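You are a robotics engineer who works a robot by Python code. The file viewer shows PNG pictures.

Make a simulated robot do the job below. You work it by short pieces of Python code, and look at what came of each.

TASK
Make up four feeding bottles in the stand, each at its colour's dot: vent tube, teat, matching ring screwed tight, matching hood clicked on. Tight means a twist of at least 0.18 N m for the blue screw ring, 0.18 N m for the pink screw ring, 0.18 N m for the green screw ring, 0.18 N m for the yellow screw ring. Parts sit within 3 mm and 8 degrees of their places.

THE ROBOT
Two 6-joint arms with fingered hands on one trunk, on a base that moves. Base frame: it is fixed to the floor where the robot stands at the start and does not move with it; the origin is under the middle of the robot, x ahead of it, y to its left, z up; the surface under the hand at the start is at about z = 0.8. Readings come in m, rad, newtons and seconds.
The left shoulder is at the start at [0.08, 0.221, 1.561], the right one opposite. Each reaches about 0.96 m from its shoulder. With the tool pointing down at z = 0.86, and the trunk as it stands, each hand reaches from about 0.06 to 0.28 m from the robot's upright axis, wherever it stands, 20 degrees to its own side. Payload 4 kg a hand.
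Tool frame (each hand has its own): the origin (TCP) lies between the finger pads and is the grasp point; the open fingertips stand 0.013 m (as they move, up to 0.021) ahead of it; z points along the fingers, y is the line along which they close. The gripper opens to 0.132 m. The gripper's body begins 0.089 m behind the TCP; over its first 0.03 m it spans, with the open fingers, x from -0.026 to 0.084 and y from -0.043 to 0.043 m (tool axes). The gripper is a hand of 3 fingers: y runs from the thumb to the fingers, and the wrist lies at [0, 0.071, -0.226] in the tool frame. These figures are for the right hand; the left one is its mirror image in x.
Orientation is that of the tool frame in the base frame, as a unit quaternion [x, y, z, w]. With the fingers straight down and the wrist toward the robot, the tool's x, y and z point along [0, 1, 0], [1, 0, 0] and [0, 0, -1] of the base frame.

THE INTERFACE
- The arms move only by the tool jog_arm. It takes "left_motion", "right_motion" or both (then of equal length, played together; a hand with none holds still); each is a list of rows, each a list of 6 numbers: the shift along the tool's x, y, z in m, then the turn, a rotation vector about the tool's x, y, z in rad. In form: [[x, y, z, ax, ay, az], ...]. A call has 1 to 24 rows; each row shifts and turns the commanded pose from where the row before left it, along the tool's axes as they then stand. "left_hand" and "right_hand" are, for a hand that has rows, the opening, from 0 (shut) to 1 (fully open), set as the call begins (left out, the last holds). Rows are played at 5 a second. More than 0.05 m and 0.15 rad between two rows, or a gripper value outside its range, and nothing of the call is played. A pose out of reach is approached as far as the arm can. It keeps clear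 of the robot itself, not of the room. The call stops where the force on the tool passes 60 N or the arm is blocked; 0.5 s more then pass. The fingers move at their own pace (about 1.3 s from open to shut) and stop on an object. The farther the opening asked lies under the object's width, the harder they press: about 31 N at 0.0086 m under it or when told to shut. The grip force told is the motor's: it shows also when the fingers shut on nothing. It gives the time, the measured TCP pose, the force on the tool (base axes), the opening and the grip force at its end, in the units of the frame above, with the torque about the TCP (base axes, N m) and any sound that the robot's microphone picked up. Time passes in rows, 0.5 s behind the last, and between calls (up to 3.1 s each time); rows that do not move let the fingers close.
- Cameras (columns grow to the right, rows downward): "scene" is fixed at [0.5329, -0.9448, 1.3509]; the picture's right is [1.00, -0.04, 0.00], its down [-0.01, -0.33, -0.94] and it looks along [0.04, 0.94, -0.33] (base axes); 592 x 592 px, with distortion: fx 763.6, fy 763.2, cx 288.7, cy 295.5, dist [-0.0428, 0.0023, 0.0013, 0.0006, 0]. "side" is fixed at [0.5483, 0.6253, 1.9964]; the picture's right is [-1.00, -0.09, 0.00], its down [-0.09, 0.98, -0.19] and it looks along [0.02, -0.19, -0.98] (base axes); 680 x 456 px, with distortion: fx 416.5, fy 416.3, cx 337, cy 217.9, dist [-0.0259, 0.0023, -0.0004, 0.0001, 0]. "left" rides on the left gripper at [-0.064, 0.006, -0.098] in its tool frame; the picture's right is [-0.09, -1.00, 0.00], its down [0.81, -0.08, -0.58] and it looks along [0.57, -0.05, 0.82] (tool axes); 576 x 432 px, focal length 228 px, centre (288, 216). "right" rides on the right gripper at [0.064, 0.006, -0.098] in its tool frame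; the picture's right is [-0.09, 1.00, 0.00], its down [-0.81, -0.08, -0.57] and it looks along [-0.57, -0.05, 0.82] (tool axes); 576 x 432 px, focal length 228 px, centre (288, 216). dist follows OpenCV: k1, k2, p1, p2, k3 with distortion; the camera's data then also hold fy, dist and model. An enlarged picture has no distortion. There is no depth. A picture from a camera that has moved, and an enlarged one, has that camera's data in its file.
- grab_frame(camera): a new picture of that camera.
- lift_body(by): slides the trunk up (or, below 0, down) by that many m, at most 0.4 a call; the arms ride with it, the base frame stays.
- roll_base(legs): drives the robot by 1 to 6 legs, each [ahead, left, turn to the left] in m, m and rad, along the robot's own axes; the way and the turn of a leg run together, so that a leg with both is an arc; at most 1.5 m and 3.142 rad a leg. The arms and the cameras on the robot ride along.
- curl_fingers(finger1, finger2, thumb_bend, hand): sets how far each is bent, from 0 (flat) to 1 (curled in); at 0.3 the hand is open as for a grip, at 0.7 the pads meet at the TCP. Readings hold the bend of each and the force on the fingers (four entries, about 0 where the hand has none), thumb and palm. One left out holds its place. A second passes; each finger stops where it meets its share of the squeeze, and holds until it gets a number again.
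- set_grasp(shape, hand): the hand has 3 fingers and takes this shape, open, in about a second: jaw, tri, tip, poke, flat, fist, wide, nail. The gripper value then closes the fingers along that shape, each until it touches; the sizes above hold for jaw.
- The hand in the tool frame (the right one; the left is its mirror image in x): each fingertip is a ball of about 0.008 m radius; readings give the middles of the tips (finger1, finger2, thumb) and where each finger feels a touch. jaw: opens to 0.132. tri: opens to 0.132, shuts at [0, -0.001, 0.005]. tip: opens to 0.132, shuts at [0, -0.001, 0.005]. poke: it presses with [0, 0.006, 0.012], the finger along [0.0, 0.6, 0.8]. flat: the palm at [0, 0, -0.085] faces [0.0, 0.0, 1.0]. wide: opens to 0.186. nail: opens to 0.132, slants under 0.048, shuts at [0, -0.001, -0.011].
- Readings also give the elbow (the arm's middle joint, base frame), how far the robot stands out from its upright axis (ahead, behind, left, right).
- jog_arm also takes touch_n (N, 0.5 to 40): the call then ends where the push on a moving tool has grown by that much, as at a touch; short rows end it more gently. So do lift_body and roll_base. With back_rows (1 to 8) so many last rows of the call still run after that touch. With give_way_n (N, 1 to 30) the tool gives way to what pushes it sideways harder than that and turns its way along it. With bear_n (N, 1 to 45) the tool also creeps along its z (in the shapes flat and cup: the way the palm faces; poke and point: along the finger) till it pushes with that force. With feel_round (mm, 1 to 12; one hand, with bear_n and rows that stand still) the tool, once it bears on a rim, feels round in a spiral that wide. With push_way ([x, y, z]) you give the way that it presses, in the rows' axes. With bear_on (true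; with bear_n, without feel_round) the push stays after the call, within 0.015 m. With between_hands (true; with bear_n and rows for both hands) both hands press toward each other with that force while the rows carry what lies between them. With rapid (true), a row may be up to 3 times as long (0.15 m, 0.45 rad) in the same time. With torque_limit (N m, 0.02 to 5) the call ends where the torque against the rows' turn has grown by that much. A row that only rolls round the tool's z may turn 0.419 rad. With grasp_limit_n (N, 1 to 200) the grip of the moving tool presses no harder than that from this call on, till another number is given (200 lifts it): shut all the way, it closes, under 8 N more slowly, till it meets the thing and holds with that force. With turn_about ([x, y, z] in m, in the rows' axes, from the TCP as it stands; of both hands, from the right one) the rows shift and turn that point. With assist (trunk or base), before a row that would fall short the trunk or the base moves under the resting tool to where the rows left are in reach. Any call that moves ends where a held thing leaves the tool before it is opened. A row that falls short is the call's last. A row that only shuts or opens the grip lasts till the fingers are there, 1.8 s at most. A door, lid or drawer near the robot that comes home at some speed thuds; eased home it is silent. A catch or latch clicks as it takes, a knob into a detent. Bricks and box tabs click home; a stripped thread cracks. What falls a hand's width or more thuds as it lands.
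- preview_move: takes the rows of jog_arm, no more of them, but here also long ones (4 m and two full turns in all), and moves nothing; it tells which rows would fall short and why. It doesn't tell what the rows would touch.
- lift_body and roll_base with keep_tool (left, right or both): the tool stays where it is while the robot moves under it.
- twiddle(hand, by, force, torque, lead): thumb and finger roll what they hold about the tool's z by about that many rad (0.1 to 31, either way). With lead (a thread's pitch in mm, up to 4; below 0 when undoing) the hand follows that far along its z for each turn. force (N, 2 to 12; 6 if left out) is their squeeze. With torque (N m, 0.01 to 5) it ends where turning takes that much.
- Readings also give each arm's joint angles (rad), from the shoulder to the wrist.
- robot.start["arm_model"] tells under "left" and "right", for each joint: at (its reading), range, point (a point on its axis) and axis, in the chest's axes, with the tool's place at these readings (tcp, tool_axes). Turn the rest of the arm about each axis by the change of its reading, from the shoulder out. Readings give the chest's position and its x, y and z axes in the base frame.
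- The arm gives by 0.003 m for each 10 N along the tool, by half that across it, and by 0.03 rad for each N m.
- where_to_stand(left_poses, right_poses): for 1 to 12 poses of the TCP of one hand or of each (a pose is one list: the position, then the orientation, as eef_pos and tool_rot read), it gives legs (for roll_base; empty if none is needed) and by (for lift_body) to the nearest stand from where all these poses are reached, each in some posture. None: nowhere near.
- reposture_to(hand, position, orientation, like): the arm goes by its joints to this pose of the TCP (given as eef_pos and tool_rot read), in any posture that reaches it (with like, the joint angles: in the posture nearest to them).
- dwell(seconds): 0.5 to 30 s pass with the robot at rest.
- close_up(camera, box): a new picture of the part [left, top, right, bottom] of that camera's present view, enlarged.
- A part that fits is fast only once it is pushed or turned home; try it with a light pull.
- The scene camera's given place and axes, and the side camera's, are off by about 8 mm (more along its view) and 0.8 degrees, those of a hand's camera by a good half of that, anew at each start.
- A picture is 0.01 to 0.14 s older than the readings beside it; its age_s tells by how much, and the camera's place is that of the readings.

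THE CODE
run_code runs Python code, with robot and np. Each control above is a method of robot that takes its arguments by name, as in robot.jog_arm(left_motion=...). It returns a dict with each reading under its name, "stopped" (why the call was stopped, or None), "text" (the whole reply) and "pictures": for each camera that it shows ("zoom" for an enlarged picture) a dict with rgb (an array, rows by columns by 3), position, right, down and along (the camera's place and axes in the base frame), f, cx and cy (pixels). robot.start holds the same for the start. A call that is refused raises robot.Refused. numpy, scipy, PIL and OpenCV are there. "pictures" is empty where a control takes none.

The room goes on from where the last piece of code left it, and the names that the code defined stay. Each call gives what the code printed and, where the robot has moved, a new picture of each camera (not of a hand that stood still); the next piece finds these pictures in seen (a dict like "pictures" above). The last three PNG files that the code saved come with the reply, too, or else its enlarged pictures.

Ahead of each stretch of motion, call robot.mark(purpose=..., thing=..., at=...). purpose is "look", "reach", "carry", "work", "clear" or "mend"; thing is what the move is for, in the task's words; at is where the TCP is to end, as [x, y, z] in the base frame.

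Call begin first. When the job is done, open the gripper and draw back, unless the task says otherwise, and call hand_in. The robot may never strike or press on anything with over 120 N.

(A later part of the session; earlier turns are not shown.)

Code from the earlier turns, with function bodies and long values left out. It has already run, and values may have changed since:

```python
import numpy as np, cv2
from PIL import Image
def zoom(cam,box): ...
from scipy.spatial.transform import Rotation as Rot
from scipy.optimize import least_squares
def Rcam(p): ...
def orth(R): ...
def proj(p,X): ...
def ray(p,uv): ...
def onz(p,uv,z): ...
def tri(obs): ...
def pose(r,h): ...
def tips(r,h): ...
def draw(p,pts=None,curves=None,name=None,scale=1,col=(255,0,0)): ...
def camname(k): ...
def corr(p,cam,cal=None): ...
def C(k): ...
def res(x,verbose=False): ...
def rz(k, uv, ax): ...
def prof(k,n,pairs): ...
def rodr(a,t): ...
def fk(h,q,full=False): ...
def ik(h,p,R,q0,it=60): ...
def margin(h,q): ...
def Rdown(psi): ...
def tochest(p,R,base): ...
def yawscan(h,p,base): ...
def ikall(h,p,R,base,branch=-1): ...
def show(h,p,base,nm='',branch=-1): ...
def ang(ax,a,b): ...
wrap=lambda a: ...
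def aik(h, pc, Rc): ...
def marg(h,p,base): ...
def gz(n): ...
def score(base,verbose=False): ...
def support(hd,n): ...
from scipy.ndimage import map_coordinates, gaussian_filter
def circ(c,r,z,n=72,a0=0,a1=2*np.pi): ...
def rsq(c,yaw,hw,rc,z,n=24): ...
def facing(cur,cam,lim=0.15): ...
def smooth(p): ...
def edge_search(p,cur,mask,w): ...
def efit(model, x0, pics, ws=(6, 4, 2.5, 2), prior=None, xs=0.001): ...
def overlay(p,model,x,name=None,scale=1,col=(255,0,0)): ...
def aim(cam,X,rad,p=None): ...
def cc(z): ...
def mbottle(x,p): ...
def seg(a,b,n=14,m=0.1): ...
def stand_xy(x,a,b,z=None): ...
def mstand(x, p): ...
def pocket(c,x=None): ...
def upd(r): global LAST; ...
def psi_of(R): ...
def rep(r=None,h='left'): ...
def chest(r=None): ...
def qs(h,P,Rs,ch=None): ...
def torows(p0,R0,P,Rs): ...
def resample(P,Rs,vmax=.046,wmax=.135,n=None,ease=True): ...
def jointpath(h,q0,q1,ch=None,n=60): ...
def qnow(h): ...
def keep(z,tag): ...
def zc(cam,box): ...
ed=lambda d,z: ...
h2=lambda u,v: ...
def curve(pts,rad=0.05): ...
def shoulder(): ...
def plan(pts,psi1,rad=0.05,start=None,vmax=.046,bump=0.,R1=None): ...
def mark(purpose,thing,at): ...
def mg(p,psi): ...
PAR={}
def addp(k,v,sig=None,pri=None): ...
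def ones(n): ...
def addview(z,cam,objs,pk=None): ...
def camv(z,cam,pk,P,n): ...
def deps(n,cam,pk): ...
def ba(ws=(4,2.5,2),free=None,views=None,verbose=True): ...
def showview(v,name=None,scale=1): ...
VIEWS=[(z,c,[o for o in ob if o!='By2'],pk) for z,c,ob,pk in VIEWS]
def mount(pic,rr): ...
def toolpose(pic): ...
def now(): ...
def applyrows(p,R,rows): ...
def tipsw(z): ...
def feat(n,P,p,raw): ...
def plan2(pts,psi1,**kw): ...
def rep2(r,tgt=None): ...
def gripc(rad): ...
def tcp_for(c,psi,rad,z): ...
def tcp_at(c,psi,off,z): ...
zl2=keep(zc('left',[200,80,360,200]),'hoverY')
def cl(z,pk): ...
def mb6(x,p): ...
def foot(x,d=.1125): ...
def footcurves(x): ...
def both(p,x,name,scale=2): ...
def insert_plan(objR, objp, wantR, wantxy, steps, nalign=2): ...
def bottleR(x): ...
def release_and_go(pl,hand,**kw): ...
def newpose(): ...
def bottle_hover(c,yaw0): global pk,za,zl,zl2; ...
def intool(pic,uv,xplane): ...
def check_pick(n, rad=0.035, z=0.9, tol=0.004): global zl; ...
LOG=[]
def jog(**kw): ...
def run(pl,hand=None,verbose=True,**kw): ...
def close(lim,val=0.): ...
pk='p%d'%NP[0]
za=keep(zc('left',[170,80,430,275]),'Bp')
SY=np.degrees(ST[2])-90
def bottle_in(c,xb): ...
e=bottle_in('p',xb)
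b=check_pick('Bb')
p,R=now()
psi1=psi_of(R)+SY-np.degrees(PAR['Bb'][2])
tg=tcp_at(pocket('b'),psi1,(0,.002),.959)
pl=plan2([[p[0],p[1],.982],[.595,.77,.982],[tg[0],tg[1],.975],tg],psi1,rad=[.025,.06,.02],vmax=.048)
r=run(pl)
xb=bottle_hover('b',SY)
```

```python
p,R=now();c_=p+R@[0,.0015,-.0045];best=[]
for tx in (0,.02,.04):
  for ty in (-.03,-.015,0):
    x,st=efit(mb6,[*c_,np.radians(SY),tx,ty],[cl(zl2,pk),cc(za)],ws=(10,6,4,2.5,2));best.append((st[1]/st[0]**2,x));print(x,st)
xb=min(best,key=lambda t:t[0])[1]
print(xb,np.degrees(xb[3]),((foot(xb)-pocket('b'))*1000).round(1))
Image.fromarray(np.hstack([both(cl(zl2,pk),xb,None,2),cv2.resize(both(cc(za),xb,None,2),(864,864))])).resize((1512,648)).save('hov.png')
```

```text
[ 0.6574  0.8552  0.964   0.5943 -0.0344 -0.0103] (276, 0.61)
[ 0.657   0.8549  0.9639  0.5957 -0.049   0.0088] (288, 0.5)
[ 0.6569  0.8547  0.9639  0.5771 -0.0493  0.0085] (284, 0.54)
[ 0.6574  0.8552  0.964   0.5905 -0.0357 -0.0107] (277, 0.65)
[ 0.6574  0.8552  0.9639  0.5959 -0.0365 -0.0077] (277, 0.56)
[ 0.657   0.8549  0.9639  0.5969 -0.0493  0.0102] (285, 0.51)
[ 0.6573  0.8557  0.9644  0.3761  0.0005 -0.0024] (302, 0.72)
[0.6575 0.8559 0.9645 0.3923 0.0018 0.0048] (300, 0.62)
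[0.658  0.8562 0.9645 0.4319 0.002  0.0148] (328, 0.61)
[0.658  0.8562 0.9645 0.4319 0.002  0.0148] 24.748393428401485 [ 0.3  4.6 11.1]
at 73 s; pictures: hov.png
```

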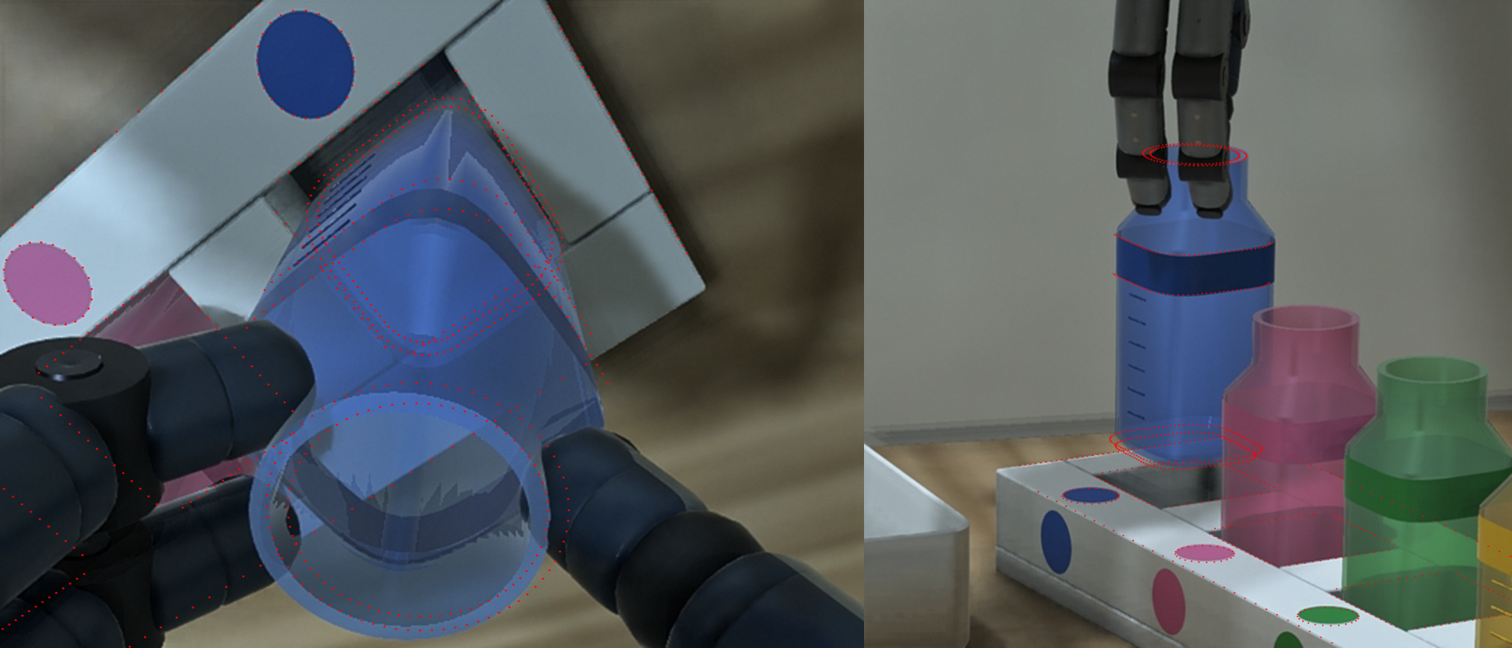

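```python
def gradmap(p,sig):
    k='_g%.1f'%sig
    if k not in p:
        im=np.sqrt(p['rgb'].astype(float)*255)
        p[k]=(np.stack([gaussian_filter(im[...,i],sig,order=(0,1)) for i in range(3)],2),np.stack([gaussian_filter(im[...,i],sig,order=(1,0)) for i in range(3)],2))
    return p[k]
def escore(model,x,pics,sig=1.5):
    s=0
    for p in pics:
        gx,gy=gradmap(p,sig);H,W=gx.shape[:2]
        for c,m in model(x,p):
            uv=proj(p,c);t=np.gradient(uv,axis=0);t/=np.linalg.norm(t,axis=1)[:,None]+1e-9
            i=np.round(uv).astype(int);ok=m&(i[:,0]>=0)&(i[:,0]<W)&(i[:,1]>=0)&(i[:,1]<H);i=i[ok];t=t[ok]
            g=np.linalg.norm(gx[i[:,1],i[:,0]]*t[:,1:]-gy[i[:,1],i[:,0]]*t[:,:1],axis=1)
            s+=np.minimum(g*sig,8).sum()
    return s
def rfit(model,x0,sig0,pics,prior=None,n=120,it=7,seed=0):
    rng=np.random.default_rng(seed);mu=np.array(x0,float);Cv=np.diag(np.array(sig0,float)**2)
    for k in range(it):
        X=rng.multivariate_normal(mu,Cv,n*(3 if k==0 else 1));sg=2.5 if k<3 else 1.5
        sc=np.array([escore(model,x,pics,sg) for x in X]);E=X[np.argsort(-sc)[:15]]
        mu=E.mean(0);Cv=.75*np.cov(E.T)+.25*Cv*.5
    x,st=efit(model,E[0],pics,ws=(4,2.5,2),prior=prior);return x,st,escore(model,x,pics)
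pics=[cl(zl2,pk),cc(za)]
g=onz(pics[0],(400/1.5,513/1.5),.9645);print(g)
out=[rfit(mb6,[*g,np.radians(SY),0,0],[.0007,.0007,.0007,.03,.02,.02],pics,seed=s) for s in range(2)]
for o in out: print(o)
xb=max(out,key=lambda o:o[2])[0]
print(xb,np.degrees(xb[3]),((foot(xb)-pocket('b'))*1000).round(1))
Image.fromarray(np.hstack([both(cl(zl2,pk),xb,None,2),cv2.resize(both(cc(za),xb,None,2),(864,864))])).resize((1512,648)).save('hov.png')
```

```text
[0.6569 0.8542 0.9645]
(array([ 0.6586,  0.8538,  0.9651,  0.4874,  0.0131, -0.0011]), (412, 0.26), np.float64(3169.89158956915))
(array([ 0.6586,  0.8538,  0.9651,  0.4877,  0.0132, -0.0009]), (413, 0.26), np.float64(3171.9526133056193))
[ 0.6586  0.8538  0.9651  0.4877  0.0132 -0.0009] 27.94305438361012 [ 2.6  3.5 11.7]
at 73 s; pictures: hov.png
```

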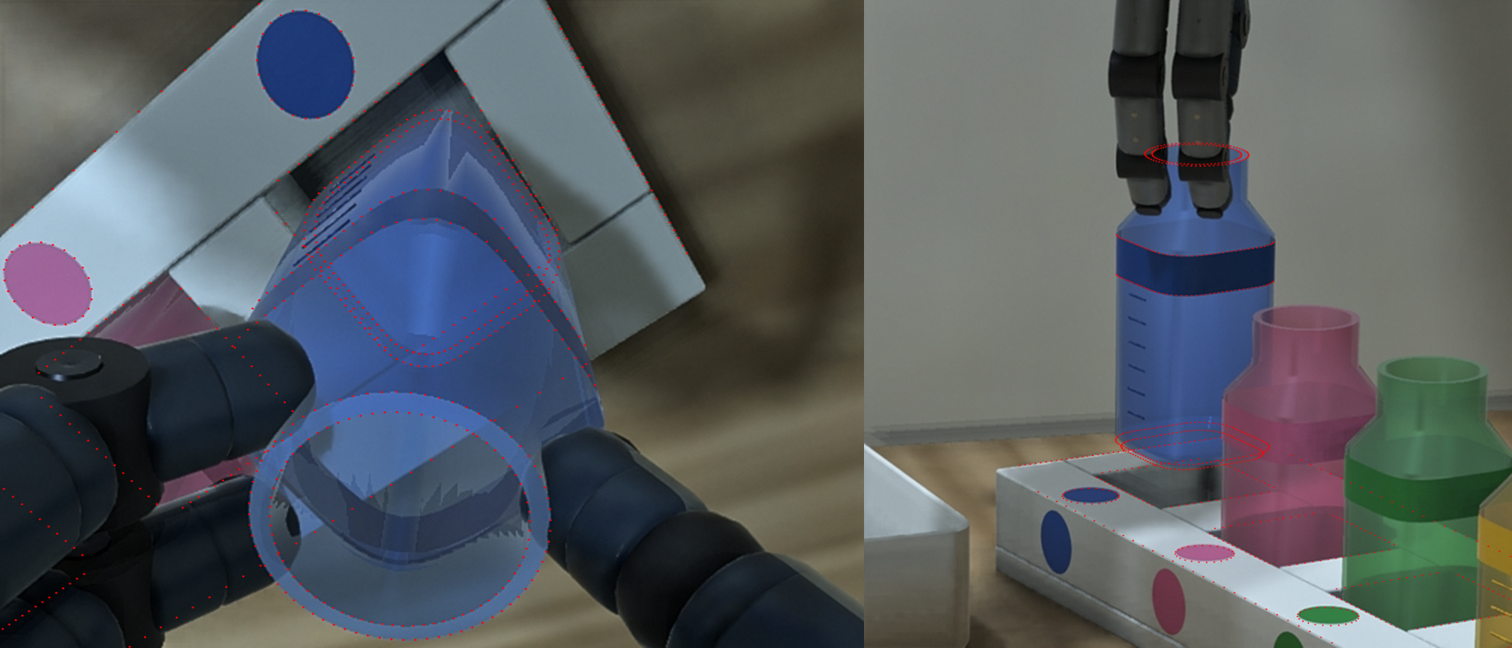

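```python
e=bottle_in('b',xb)
assert abs(e)<.003
p,R=now();tg=tcp_for(PAR['V4'],232,.019,.908)
pl=plan2([[p[0],p[1],.968],[.69,.60,.968],[tg[0],tg[1],.94],tg],232,rad=[.015,.08,.04]);print(len(pl['rows']),pl['m'].min())
mark('reach','vent tube',[tg[0],tg[1],.883])
r=release_and_go(pl,.41)
b=check_pick('V4',z=.88)
```

```text
t 76.8 stop stopped in row 15 (left hand): the force on the tool changed by as much as was asked; the commanded pose now lies on the row's line, as far along as the tool got | p [0.6542 0.8543 0.9184] psi 253.9 z [-0.0012 -0.0116] | F [-0.3, 0.8, 1.3] T [0.02, -0.01, 0.02] | w 0.0307 g 13.6 | err [-0.5  1.   5.5]
   > stopped in row 15 (left hand): the force on the tool changed by as much as was asked; the commanded pose now lies on the row's line, as far along as the tool got
sunk 0.041305933511427306 of 0.04281585361818707
15 0.2504424611701417
t 81.6 stop None | p [0.7201 0.3406 0.9069] psi 231.8 z [-0.0008  0.0049] | F [0.9, 0.1, 0.5] T [-0.02, 0.01, 0.0] | w 0.0533 g 0.0 | err [-3.2 -2.1 -1.1]
fits: le/V4:71,0.4
V4 seen off by [-0.7 -0.3]
at 82 s; pictures: scene, left, side, pick.png
```

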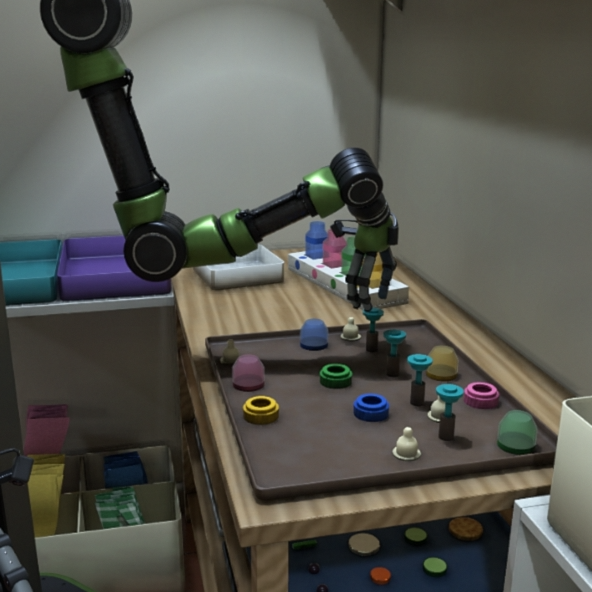

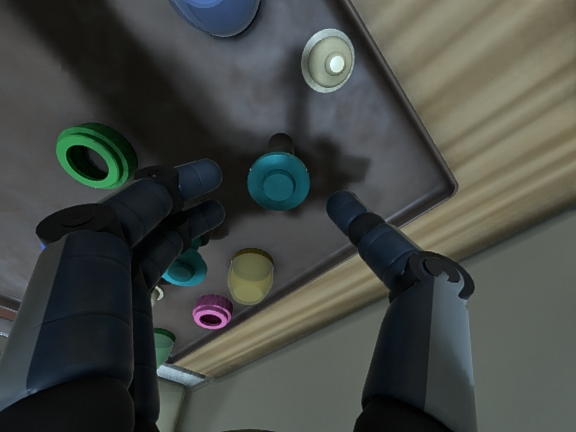

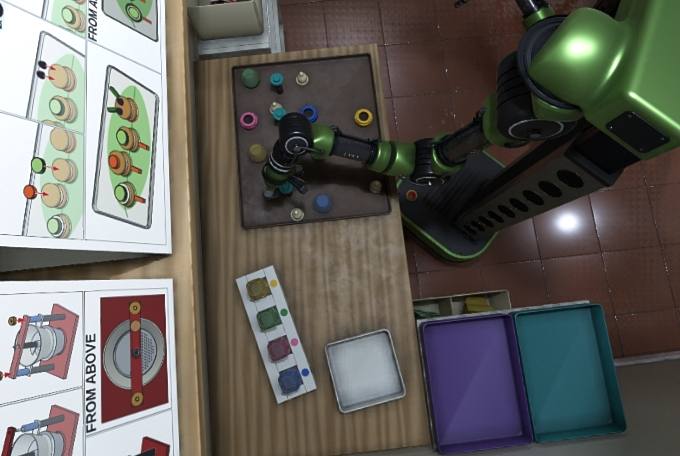

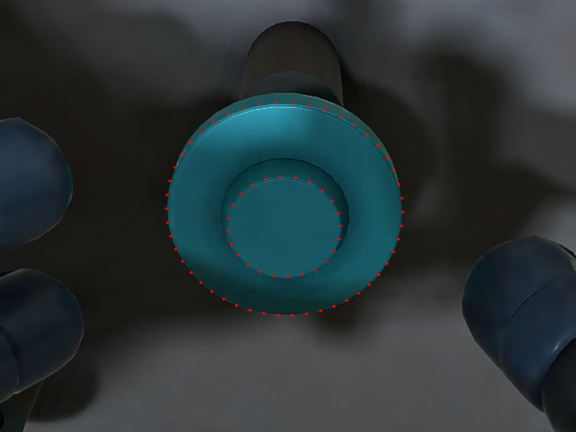

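```python
NK={}
def necks(cs='ygpb',show=None):
    ims=[]
    for c in cs:
        z=cc(aim('side',pocket(c)+[0,0,.06],.045))
        x,st,sc=rfit(mb6,[*pocket(c)[:2],.9222,np.radians(SY),0,0],[.001,.001,.00001,.02,.0001,.0001],[z],prior=lambda y:(y[[2,4,5]]-[.9222,0,0])/[.00002,.001,.001],n=60,it=5)
        NK[c]=x[:3].copy();print(c,x[:3],((x[:2]-pocket(c)[:2])*1000).round(1),np.degrees(x[3]).round(1),st);ims.append(overlay(z,mb6,x)[60:400,170:510])
    if show: Image.fromarray(np.hstack(ims)).save(show)
necks(show='necks.png')
tg=tcp_for(b,232,.019,.8832)
pl=plan2([[tg[0],tg[1],.897],tg],232,rad=.008,vmax=.016)
r=run(pl)
p,R=now()
assert np.linalg.norm(p-tg)<.003 and abs(p[2]-tg[2])<.0015
r=close(9)
zl=zc('left',[190,130,370,265]);za=aim('scene',[*b[:2],.87],.04)
Image.fromarray(np.hstack([zl['rgb'],za['rgb'][80:512]])).save('grip.png')
```

```text
y [0.7663 0.6259 0.9222] [-0.8  0.1] 27.5 (232, 0.25)
g [0.7291 0.7015 0.9222] [-1.   0.4] 25.6 (202, 0.29)
p [0.6926 0.7752 0.9222] [-0.5 -1.2] 25.7 (236, 0.29)
b [0.6554 0.8519 0.9222] [-0.7  0.1] 26.5 (228, 0.24)
t 82.6 stop None | p [0.7218 0.3437 0.883 ] psi 231.9 z [-0.001  -0.0034] | F [0.3, 0.6, 0.2] T [0.0, 0.03, -0.01] | w 0.0533 g 0.1 | err [-0.7  1.3 -0.2]
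t 84.3 stop None | p [0.7218 0.3438 0.8829] psi 231.9 z [-0.0003 -0.0032] | F [-1.0, 0.5, -0.1] T [0.0, -0.03, -0.02] | w 0.0302 g 6.8 
   tips [[-0.0123, 0.0246, 0.005], [0.0117, 0.0249, 0.0057], [0.0, -0.0227, 0.0042]] [2.5, 4.8, 0.0, 0.0, 7.0, 0.0]
at 84 s; pictures: scene, left, side, necks.png, grip.png
```

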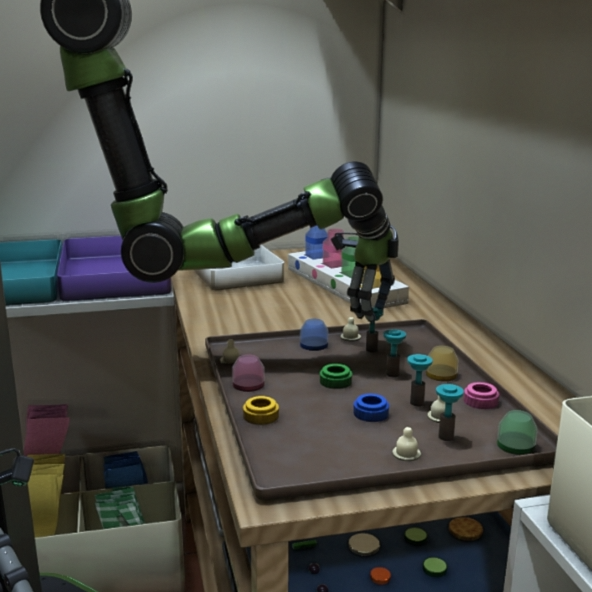

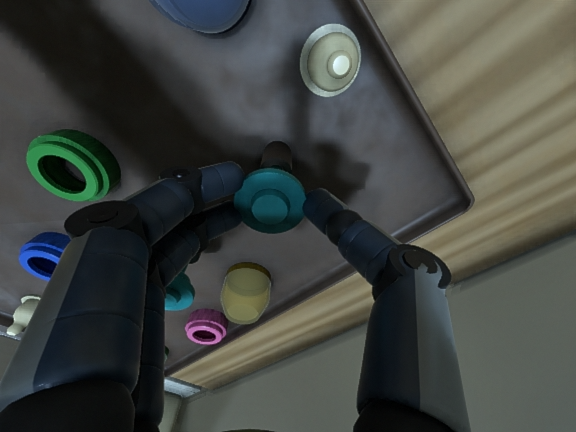

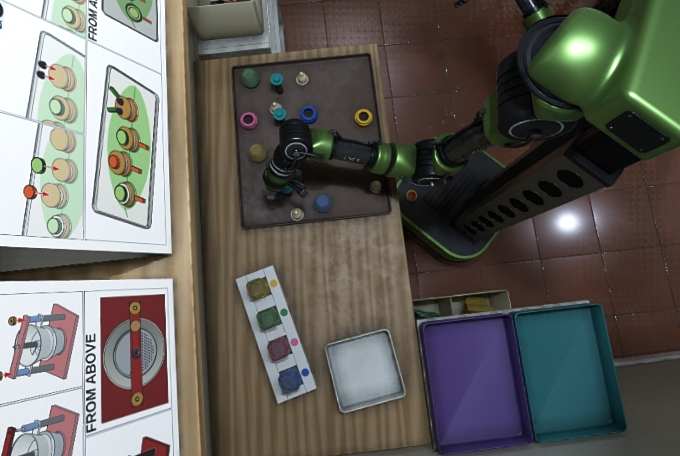

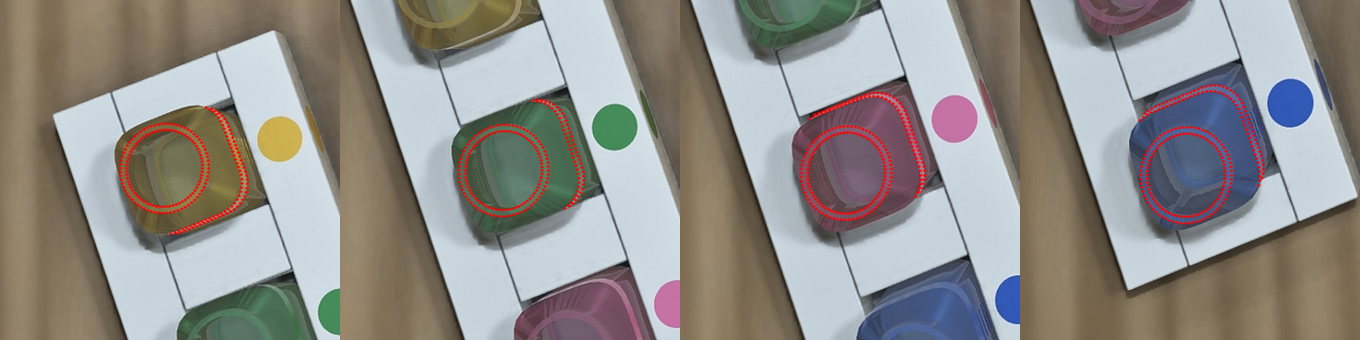

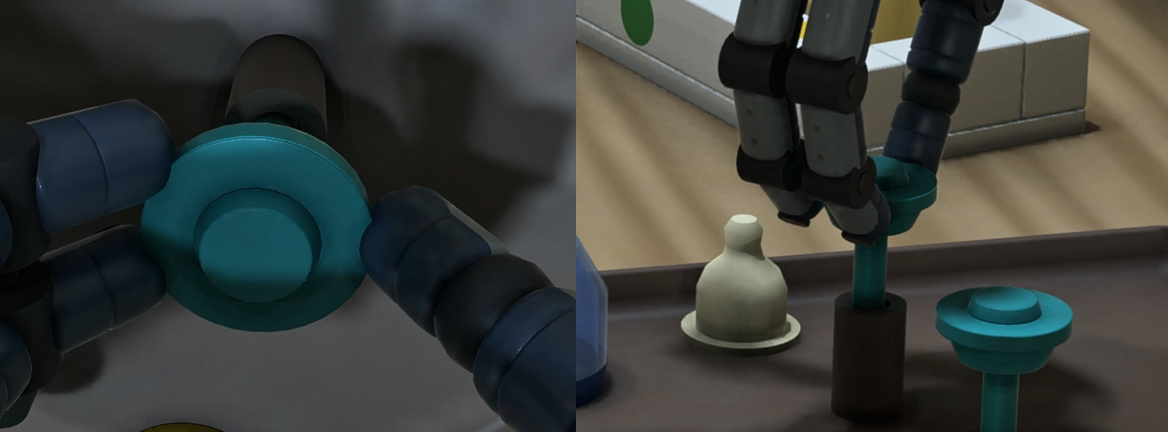

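```python
def stepcmd(p,R,e):
    rows=e['kw']['left_motion']
    if e['stop'] is None: return applyrows(p,R,rows)
    best=None
    for w in rows:
        for a in np.linspace(0,1,11):
            q,Q=applyrows(p,R,[np.array(w)*a]);d=np.linalg.norm(q-e['b'][0])+.05*Rot.from_matrix(Q@e['b'][1].T).magnitude()
            if best is None or d<best[0]: best=(d,q,Q)
        p,R=applyrows(p,R,[w])
    return best[1],best[2]
def chain(L,x):
    p=L[0]['a'][0]+x[:3];R=Rot.from_rotvec(x[3:]).as_matrix()@L[0]['a'][1];out=[]
    for e in L:
        p,R=stepcmd(p,R,e);out.append(np.r_[e['b'][0]-p,Rot.from_matrix(e['b'][1]@R.T).as_rotvec()])
    return np.array(out),(p,R)
s=least_squares(lambda x:(chain(LOG,x)[0]/([.001]*3+[.004]*3)).ravel(),np.zeros(6),x_scale=.001,diff_step=None)
print((chain(LOG,s.x)[0]*1000).round(1))
def cmd(n=6):
    L=LOG[-n:];s=least_squares(lambda x:(chain(L,x)[0]/([.001]*3+[.004]*3)).ravel(),np.zeros(6),x_scale=.001);return chain(L,s.x)[1]
def planc(pts,psi1,**kw): return plan(pts,psi1,start=cmd(),**kw)
p,R=cmd();print(p,R[:,2])
tg=tcp_at(NK['b'],262,(0,.002),1.008)
pl=planc([[p[0],p[1],.965],[.68,.62,1.02],[tg[0],tg[1],1.02],tg],262,rad=[.025,.08,.02],vmax=.042);print(pl['P'],pl['m'].min())
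mark('carry','vent tube',[tg[0],tg[1],.928])
r=run(pl)
```

```text
[[ 0.2  0.2  0.3  3.1 -6.9 -2.8]
 [ 0.6 -0.1 -1.6  4.9  1.7 -2.1]
 [ 1.3  1.   0.6 -0.2 -1.8  2.3]
 [ 0.5  1.3  0.1 -1.6 -2.4  5. ]
 [-1.1 -1.8  0.6 -1.3 -0.7  3.3]
 [-0.3 -1.4  0.  -1.7  1.5 -0.2]
 [-0.1 -1.5 -0.1 -2.3  0.9 -0. ]
 [ 0.5  0.2 -1.6 -2.7 -0.3  3.5]
 [ 0.1  1.1  0.1 -0.7  0.7  6. ]
 [-0.  -0.6 -0.7  4.2  1.5  3.2]
 [-0.8  0.7 -1.   0.8  2.5  1.1]
 [-0.9  0.9 -1.1  1.   1.8  1.1]]
[0.7224 0.3431 0.8841] [-0.0005 -0.0047 -1.    ]
[[0.7224 0.3431 0.903 ]
 [0.7224 0.3431 0.9408]
 [0.7185 0.3687 0.9694]
 [0.7123 0.4089 0.9781]
 [0.7062 0.4492 0.9861]
 [0.7    0.4895 0.9941]
 [0.6938 0.5298 1.0021]
 [0.6878 0.5702 1.0094]
 [0.6823 0.6111 1.0145]
 [0.6772 0.6522 1.0177]
 [0.6725 0.6934 1.0194]
 [0.668  0.7348 1.02  ]
 [0.6637 0.7761 1.02  ]
 [0.6594 0.8174 1.02  ]
 [0.6564 0.8468 1.0188]
 [0.6556 0.8539 1.008 ]] 0.3148784231350823
t 88.1 stop None | p [0.6557 0.8553 1.0072] psi 261.9 z [ 0.0045 -0.0007] | F [0.4, 0.1, 0.6] T [-0.01, 0.0, 0.02] | w 0.0289 g 9.4 | err [ 0.1  1.4 -0.8]
at 88 s; pictures: scene, left, side
```

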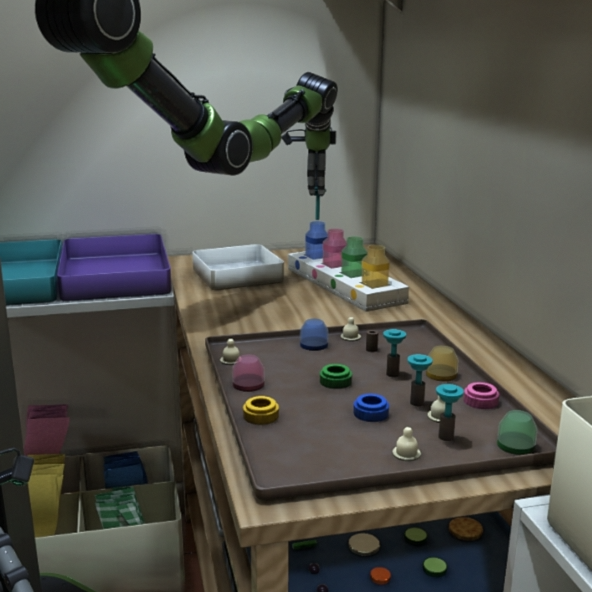

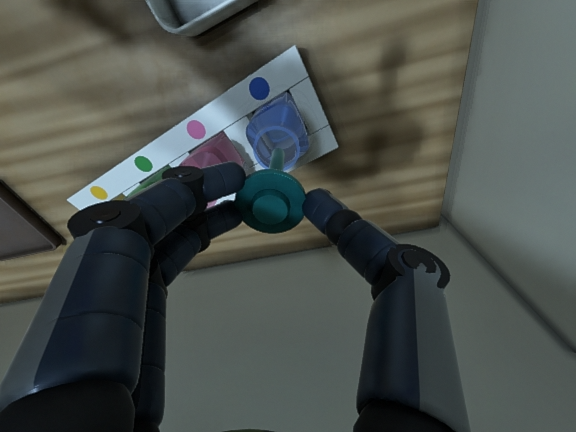

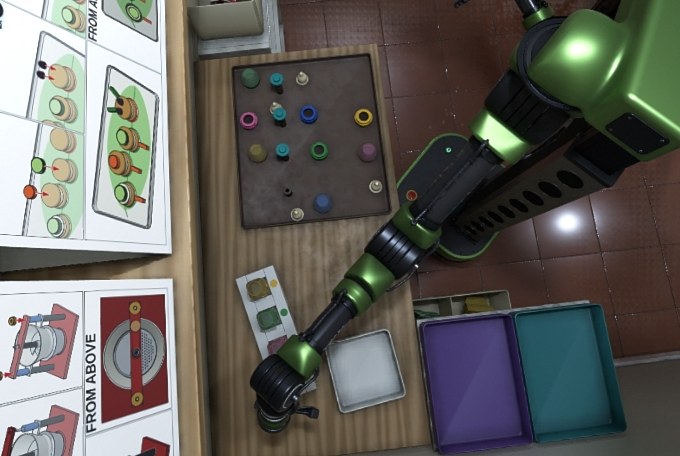

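```python
def tiltR(x): return Rot.from_rotvec([x[3],x[4],0]).as_matrix()
def sil(x,p,r0,z0,r1,z1,n=12):
    # the two outline edges of a cone piece along the part's axis
    R=tiltR(x);c=np.array(x[:3]);ax=R[:,2];v=p['position']-(c+ax*(z0+z1)/2);v=v-ax*(v@ax);D=np.linalg.norm(v);v/=D;s=np.cross(ax,v)
    ca=np.clip((r0+r1)/2/D,-1,1);sa=np.sqrt(1-ca*ca)
    return [(seg(c+ax*z0+r0*(v*ca+k*s*sa),c+ax*z1+r1*(v*ca+k*s*sa),n,.05),ones(n)) for k in(-1,1)]
def cir(x,p,r,z,lim=None,n=60):
    cur=circ((0,0),r,z,n)@tiltR(x).T+np.array(x[:3]);return (cur,ones(n) if lim is None else facing(cur,p['position'],lim))
def mvent(x,p):
    s=PAR['V'];hand=p.get('cam')=='left'
    out=sil(x,p,.0048,-.05 if hand else -.025,.0048,-.07)
    if hand: out+=[cir(x,p,s[0],0),cir(x,p,s[2],s[3]-s[1]),cir(x,p,s[0],-.004,.3)]
    return out
def standpose(box=[120,20,400,230]):
    global pk
    pk=newpose();z=keep(zc('left',box),'stand');addview(z,'left',['stand'],pk)
    ba(ws=(6,4,2),free=[pk],views=VIEWS[-1:],verbose=2);print('pose fix',(PAR[pk]*1000).round(1));return z
def duo(a,b,name):
    a=cv2.resize(a,(int(a.shape[1]*600/a.shape[0]),600),interpolation=cv2.INTER_AREA);b=cv2.resize(b,(int(b.shape[1]*600/b.shape[0]),600),interpolation=cv2.INTER_AREA)
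    Image.fromarray(np.hstack([a,b])).save(name)
def vis(model,x,p): return [c[m] for c,m in model(x,p) if m.any()]
def vent_hover(c):
    global zl2,za
    standpose();p,R=now()
    zl2=keep(zc('left',[185,100,365,245]),'v');za=keep(aim('scene',(p+NK[c])/2,.07),'v')
    pics=[cl(zl2,pk),cc(za)]
    xv,st,sc=rfit(mvent,[*(p+R@[0,.002,.002]),0,0],[.001,.001,.001,.03,.03],pics,n=80,it=6)
    print('vent',xv,st,'in tool',R.T@(xv[:3]-p))
    xn,st,sc=rfit(mb6,[*NK[c],np.radians(SY),0,0],[.0005,.0005,.0005,.01,.0001,.0001],pics,prior=lambda y:y[4:]/.001,n=50,it=4)
    print('neck',xn,st,'vs side',((xn[:3]-NK[c])*1000).round(1),'disc-neck',((xv[:3]-xn[:3])*1000).round(1))
    duo(*[draw(q,curves=vis(mvent,xv,q)+vis(mb6,xn,q),scale=2) for q in pics],'a.png')
    return xv,xn
xv,xn=vent_hover('b');Image.open('a.png').save('hov.png')
```

```text
fits: le/stand:286,0.2
pose fix [-0.6 -0.2 -0.4  1.  -1.3 -1.1]
vent [0.6564 0.8523 1.0051 0.0127 0.0163] (181, 0.49) in tool [0.0011 0.0028 0.0021]
neck [ 0.6557  0.8522  0.9229  0.4696 -0.0001  0.0002] (418, 0.26) vs side [0.3 0.3 0.7] disc-neck [ 0.8  0.2 82.1]
at 88 s; pictures: a.png, hov.png
```

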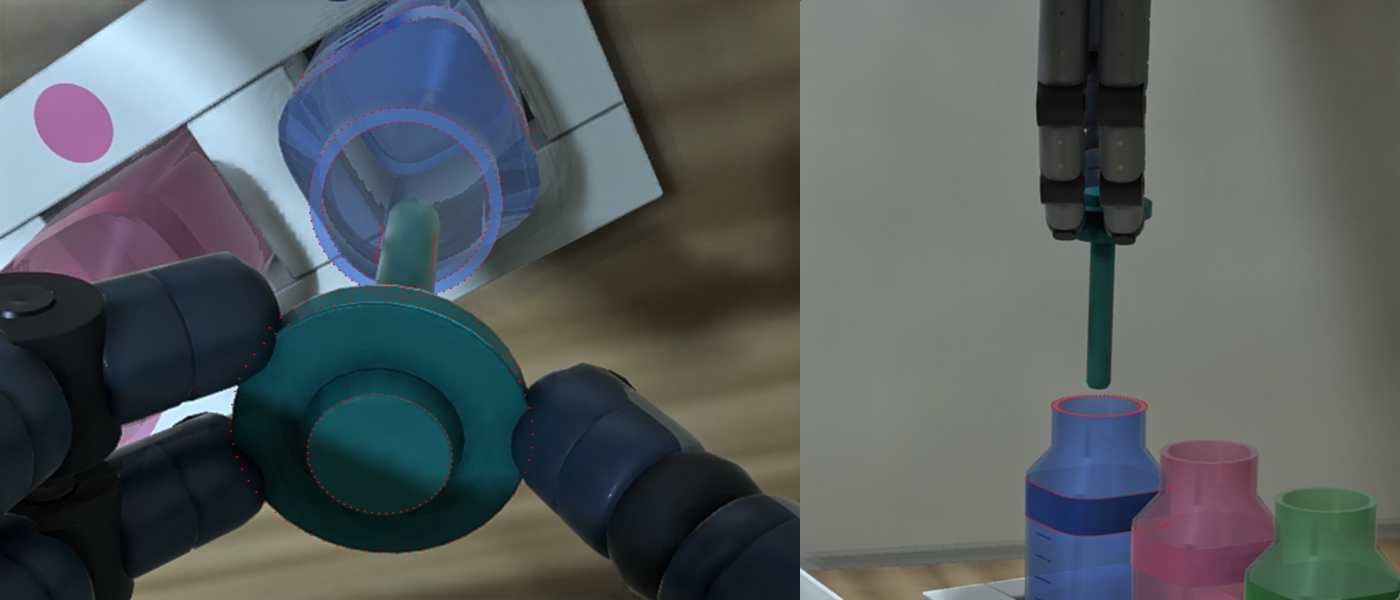

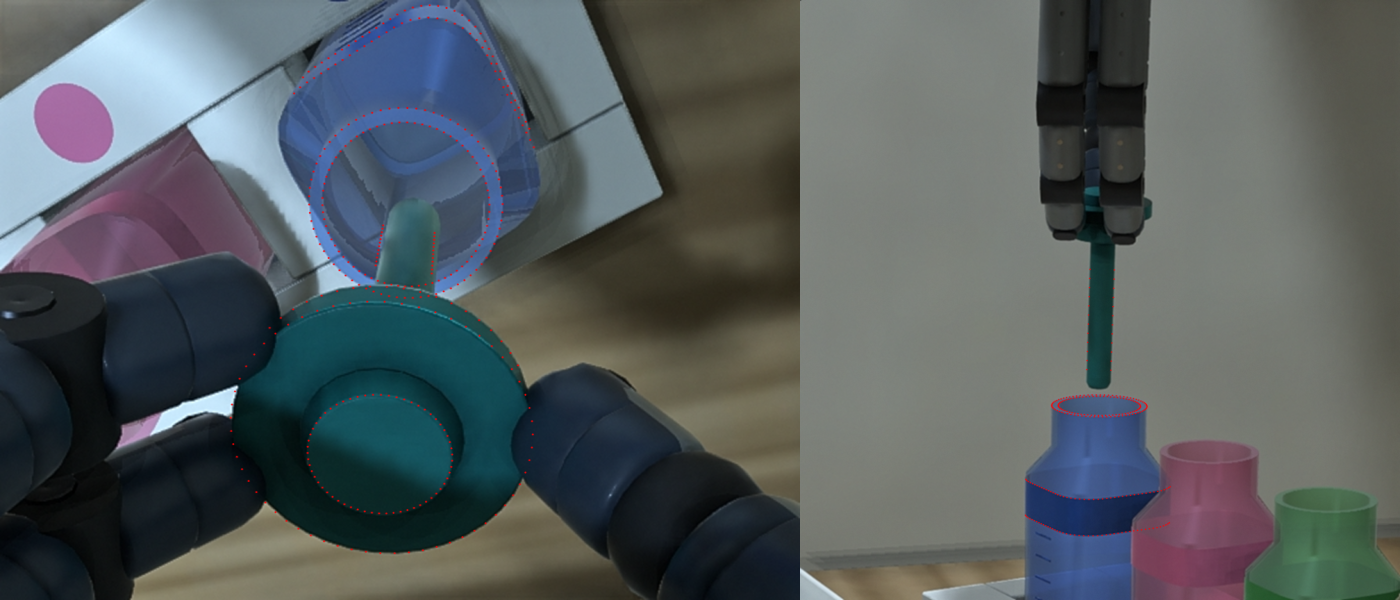

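```python
def downsteps(D,first=(.003,.004),extra=4):
    tail=[.003,.002,.0015,.001];mid=D-sum(first)-sum(tail)
    if mid<=0:
        n=max(2,int(np.ceil(D/.002)));return [D/n]*n+[.001]*extra
    n=int(np.ceil(mid/.0055));return list(first)+[mid/n]*n+tail+[.001]*extra
def vent_in(xv,xn):
    D=xv[2]-xn[2]-.0043
    pl=insert_plan(tiltR(xv),xv[:3],np.eye(3),xn[:2],downsteps(D),nalign=4)
    z0=now()[0][2];r=run(pl,touch_n=2.5);e=z0-now()[0][2]-D;print('sunk beyond',round(e*1000,1),r['left_finger forces']);return e
e=vent_in(xv,xn)
zl=zc('left',[185,110,365,245]);za=aim('scene',xn[:3],.03)
duo(zl['rgb'],za['rgb'],'seat.png')
```

```text
t 92.9 stop stopped in row 21 (left hand): the force on the tool changed by as much as was asked; the commanded pose now lies on the row's line, as far along as the tool got | p [0.6562 0.8558 0.93  ] psi 261.9 z [ 0.0176 -0.0116] | F [0.5, 0.4, 1.4] T [0.0, 0.01, 0.0] | w 0.0291 g 9.0 | err [1.3 0.7 4.7]
   > stopped in row 21 (left hand): the force on the tool changed by as much as was asked; the commanded pose now lies on the row's line, as far along as the tool got
sunk beyond -0.6 [3.9, 6.7, 0.0, 0.0, 9.8, 0.0]
at 93 s; pictures: scene, left, side, seat.png
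```

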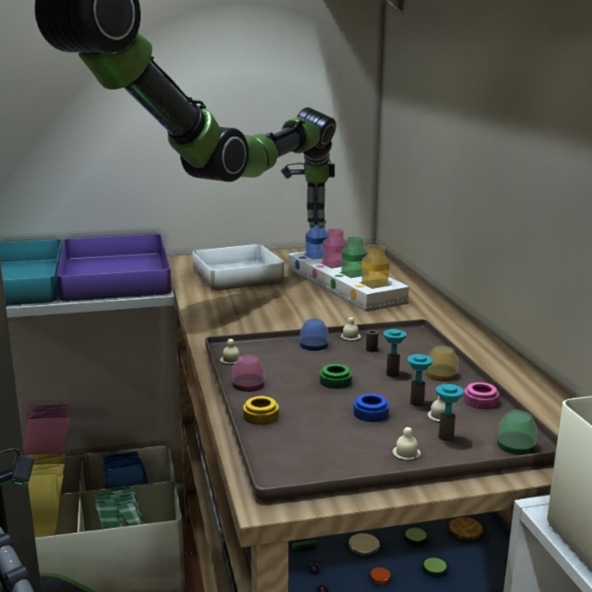

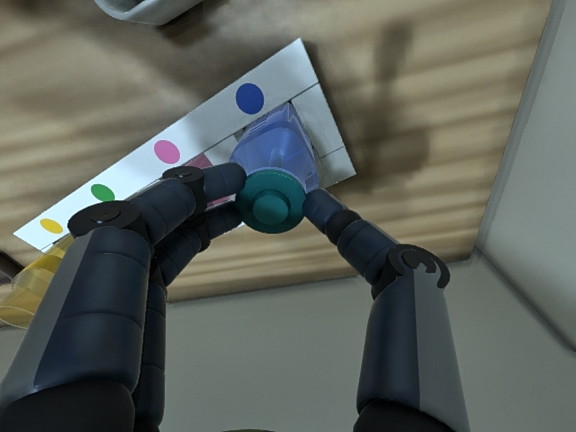

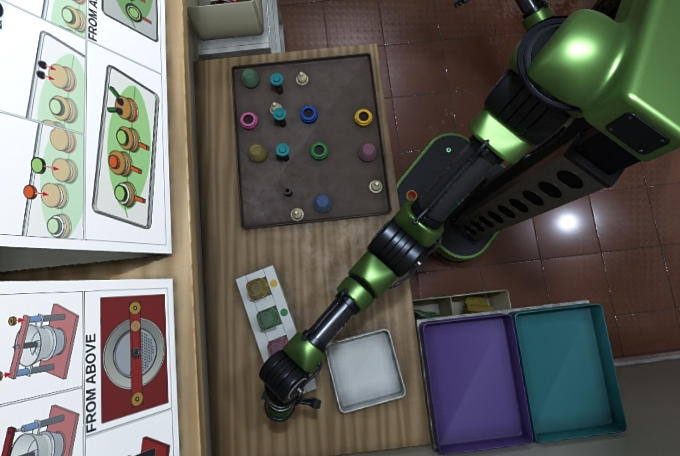

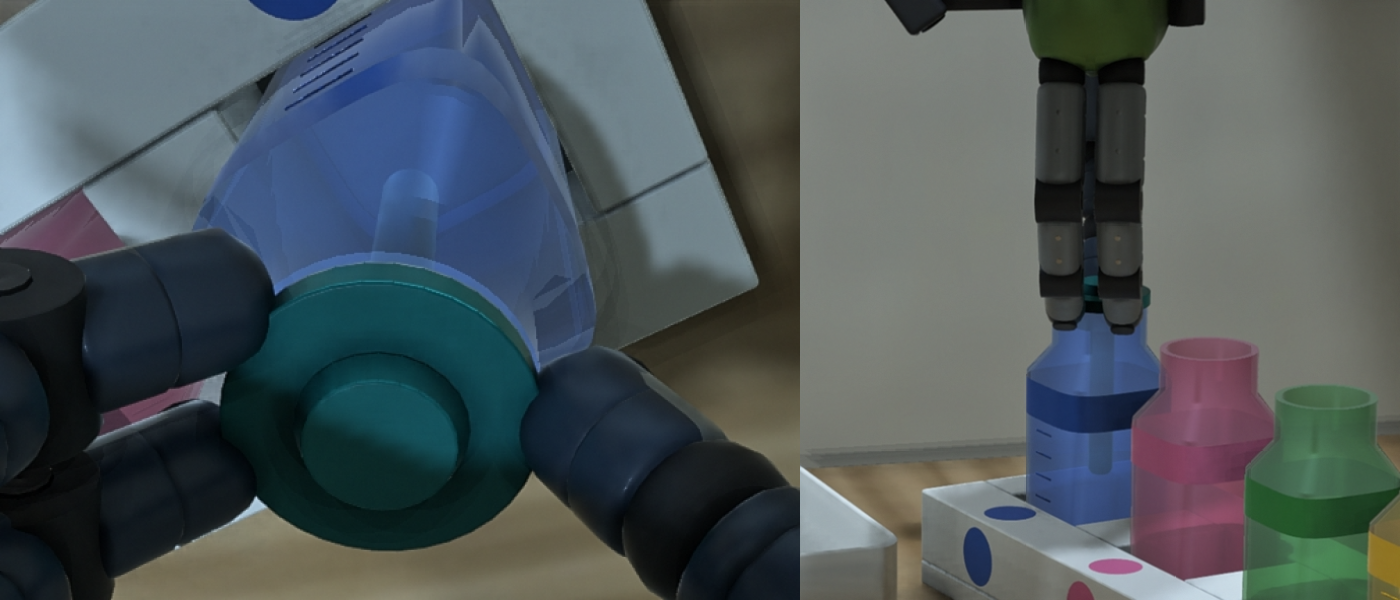

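```python
def goto_vent(n,psi):
    p,R=cmd();tg=tcp_for(PAR[n],psi,.019,.905)
    pl=planc([[p[0],p[1],.972],[tg[0]-.02,.55,.968],[tg[0],tg[1],.935],tg],psi,rad=[.015,.08,.04]);print(len(pl['rows']),pl['m'].min())
    mark('reach','vent tube',[tg[0],tg[1],.883])
    r=release_and_go(pl,.41)
    return check_pick(n,z=.88)
b=goto_vent('V3',222)
za=aim('scene',NK['b'],.03);zb=aim('side',NK['b'],.03);duo(za['rgb'],zb['rgb'],'seat.png')
```

```text
17 0.34948388220709314
t 97.9 stop None | p [0.7448 0.2342 0.9068] psi 222.1 z [ 0.0006 -0.0035] | F [0.5, 0.1, -0.1] T [0.0, -0.02, 0.02] | w 0.054 g 0.0 | err [ 0.1 -0.6  1.8]
fits: le/V3:70,0.3
V3 seen off by [-0.3  0.5]
at 98 s; pictures: scene, left, side, pick.png, seat.png
```

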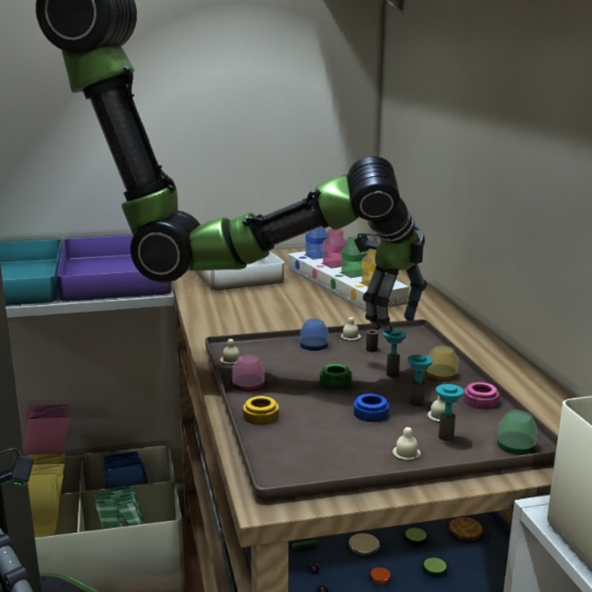

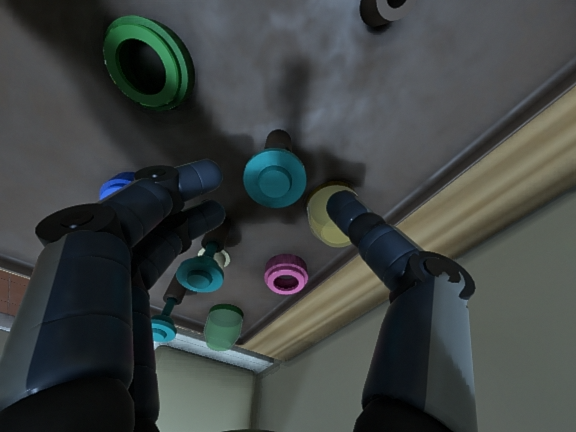

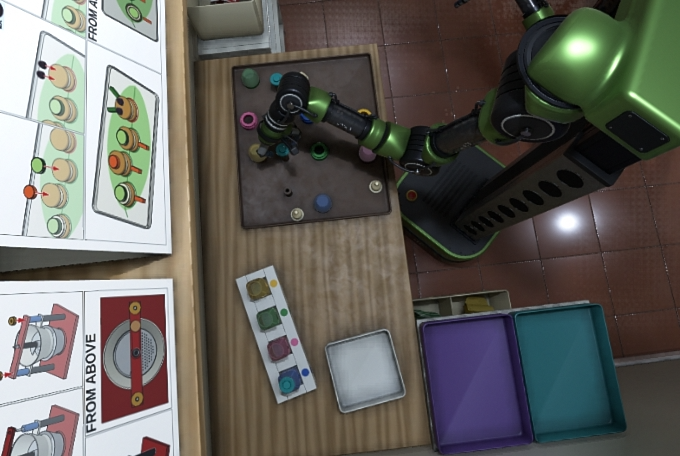

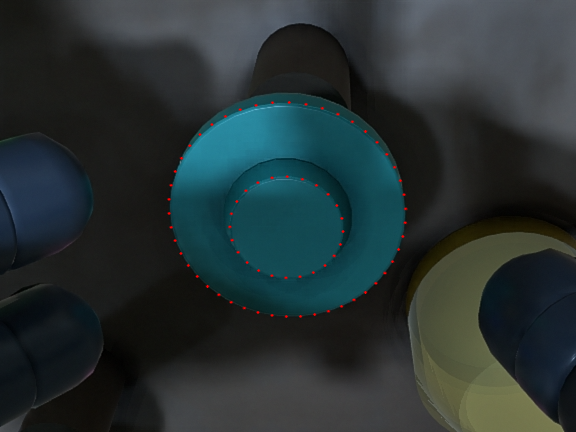

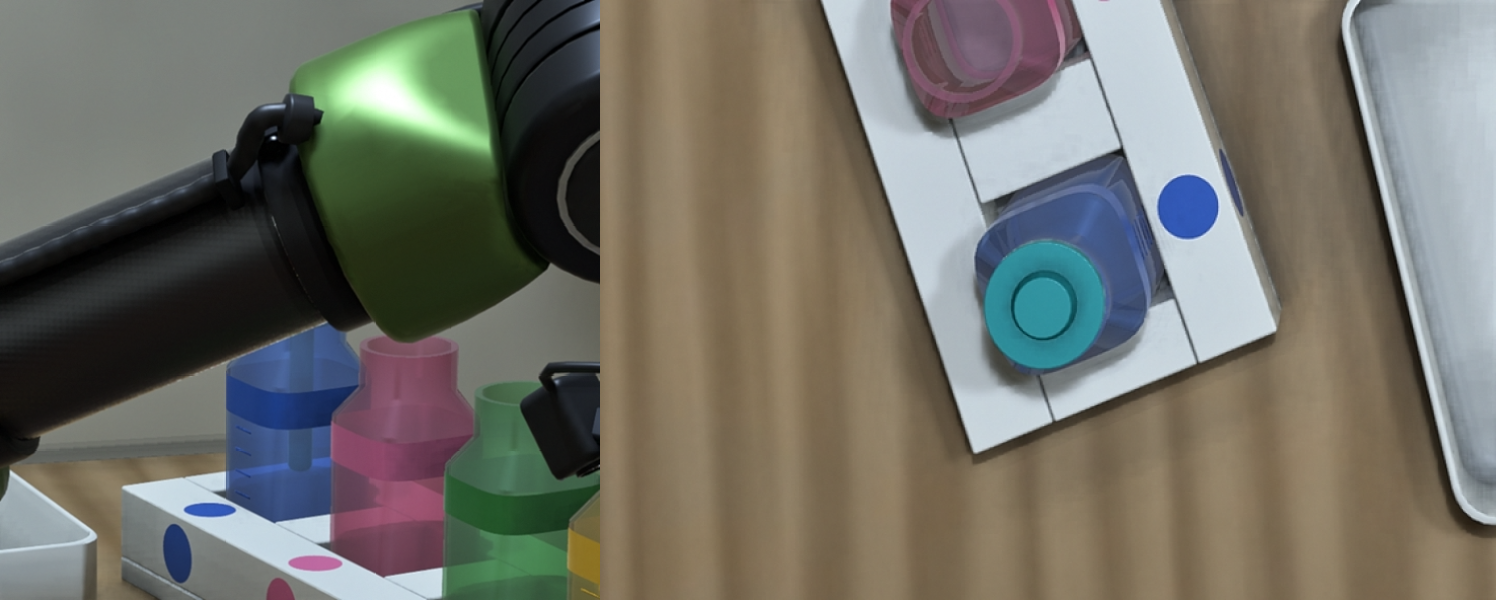

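```python
def mid():
    a,A=now();c,Cm=cmd();return (a+c)/2,Rot.from_matrix([A,Cm]).mean().as_matrix()
def planm(pts,psi1,**kw): return plan(pts,psi1,start=mid(),**kw)
def grab(n,b,rad,z,lim,dz=.014,tol=.003,ztol=.0016):
    psi=psi_of(cmd()[1]);c=(np.array(b[:2])+PAR[n][:2])/2
    tg=tcp_for(c,psi,rad,z)
    pl=planm([[tg[0],tg[1],z+dz],tg],psi,rad=.008,vmax=.016);r=run(pl)
    p,R=now();assert np.linalg.norm(p-tg)<tol and abs(p[2]-tg[2])<ztol
    return close(lim)
def carry_vent(c,psi):
    p,R=cmd();tg=tcp_at(NK[c],psi,(.0005,.0025),1.009)
    via=p[:2]+(tg[:2]-p[:2])*.6
    pl=planc([[p[0],p[1],.965],[via[0]-.01,via[1],1.022],[tg[0],tg[1],1.022],tg],psi,rad=[.025,.08,.02],vmax=.044);print(len(pl['P']),pl['m'].min())
    mark('carry','vent tube',[tg[0],tg[1],.929])
    return run(pl)
r=grab('V3',b,.019,.8836,9)
assert .027<r['left_grip_width']<.036
r=carry_vent('p',257)
xv,xn=vent_hover('p');Image.open('a.png').save('hov.png')
```

```text
t 99.1 stop None | p [0.7453 0.2364 0.8833] psi 222.2 z [ 0.0014 -0.003 ] | F [-0.4, 0.6, 0.5] T [-0.01, -0.02, 0.0] | w 0.054 g 0.1 | err [ 0.7  1.4 -0.3]
t 100.8 stop None | p [0.7454 0.2359 0.8831] psi 222.2 z [ 0.0015 -0.0029] | F [-0.2, 0.5, -0.1] T [0.0, 0.0, 0.03] | w 0.0322 g 8.5 
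   tips [[-0.0118, 0.0238, 0.0054], [0.0125, 0.024, 0.0046], [-0.0001, -0.0234, 0.0041]] [3.7, 3.8, 0.1, 0.0, 7.4, 0.0]
16 0.29825162962064544
t 104.8 stop None | p [0.6929 0.7769 1.01  ] psi 256.9 z [0.0025 0.0007] | F [0.1, -0.2, -1.2] T [0.0, -0.01, 0.0] | w 0.0317 g 9.0 | err [ 0.2 -0.9  1. ]
fits: le/stand:321,0.3
pose fix [ 0.   0.  -0.1 -0.   0.1  0.3]
vent [ 0.6925  0.7752  1.0074  0.0163 -0.0059] (181, 0.49) in tool [-0.0001  0.0018  0.0025]
neck [ 0.6929  0.7756  0.923   0.4552 -0.      0.    ] (418, 0.26) vs side [0.3 0.4 0.8] disc-neck [-0.4 -0.5 84.5]
at 105 s; pictures: scene, left, side, a.png, hov.png
```

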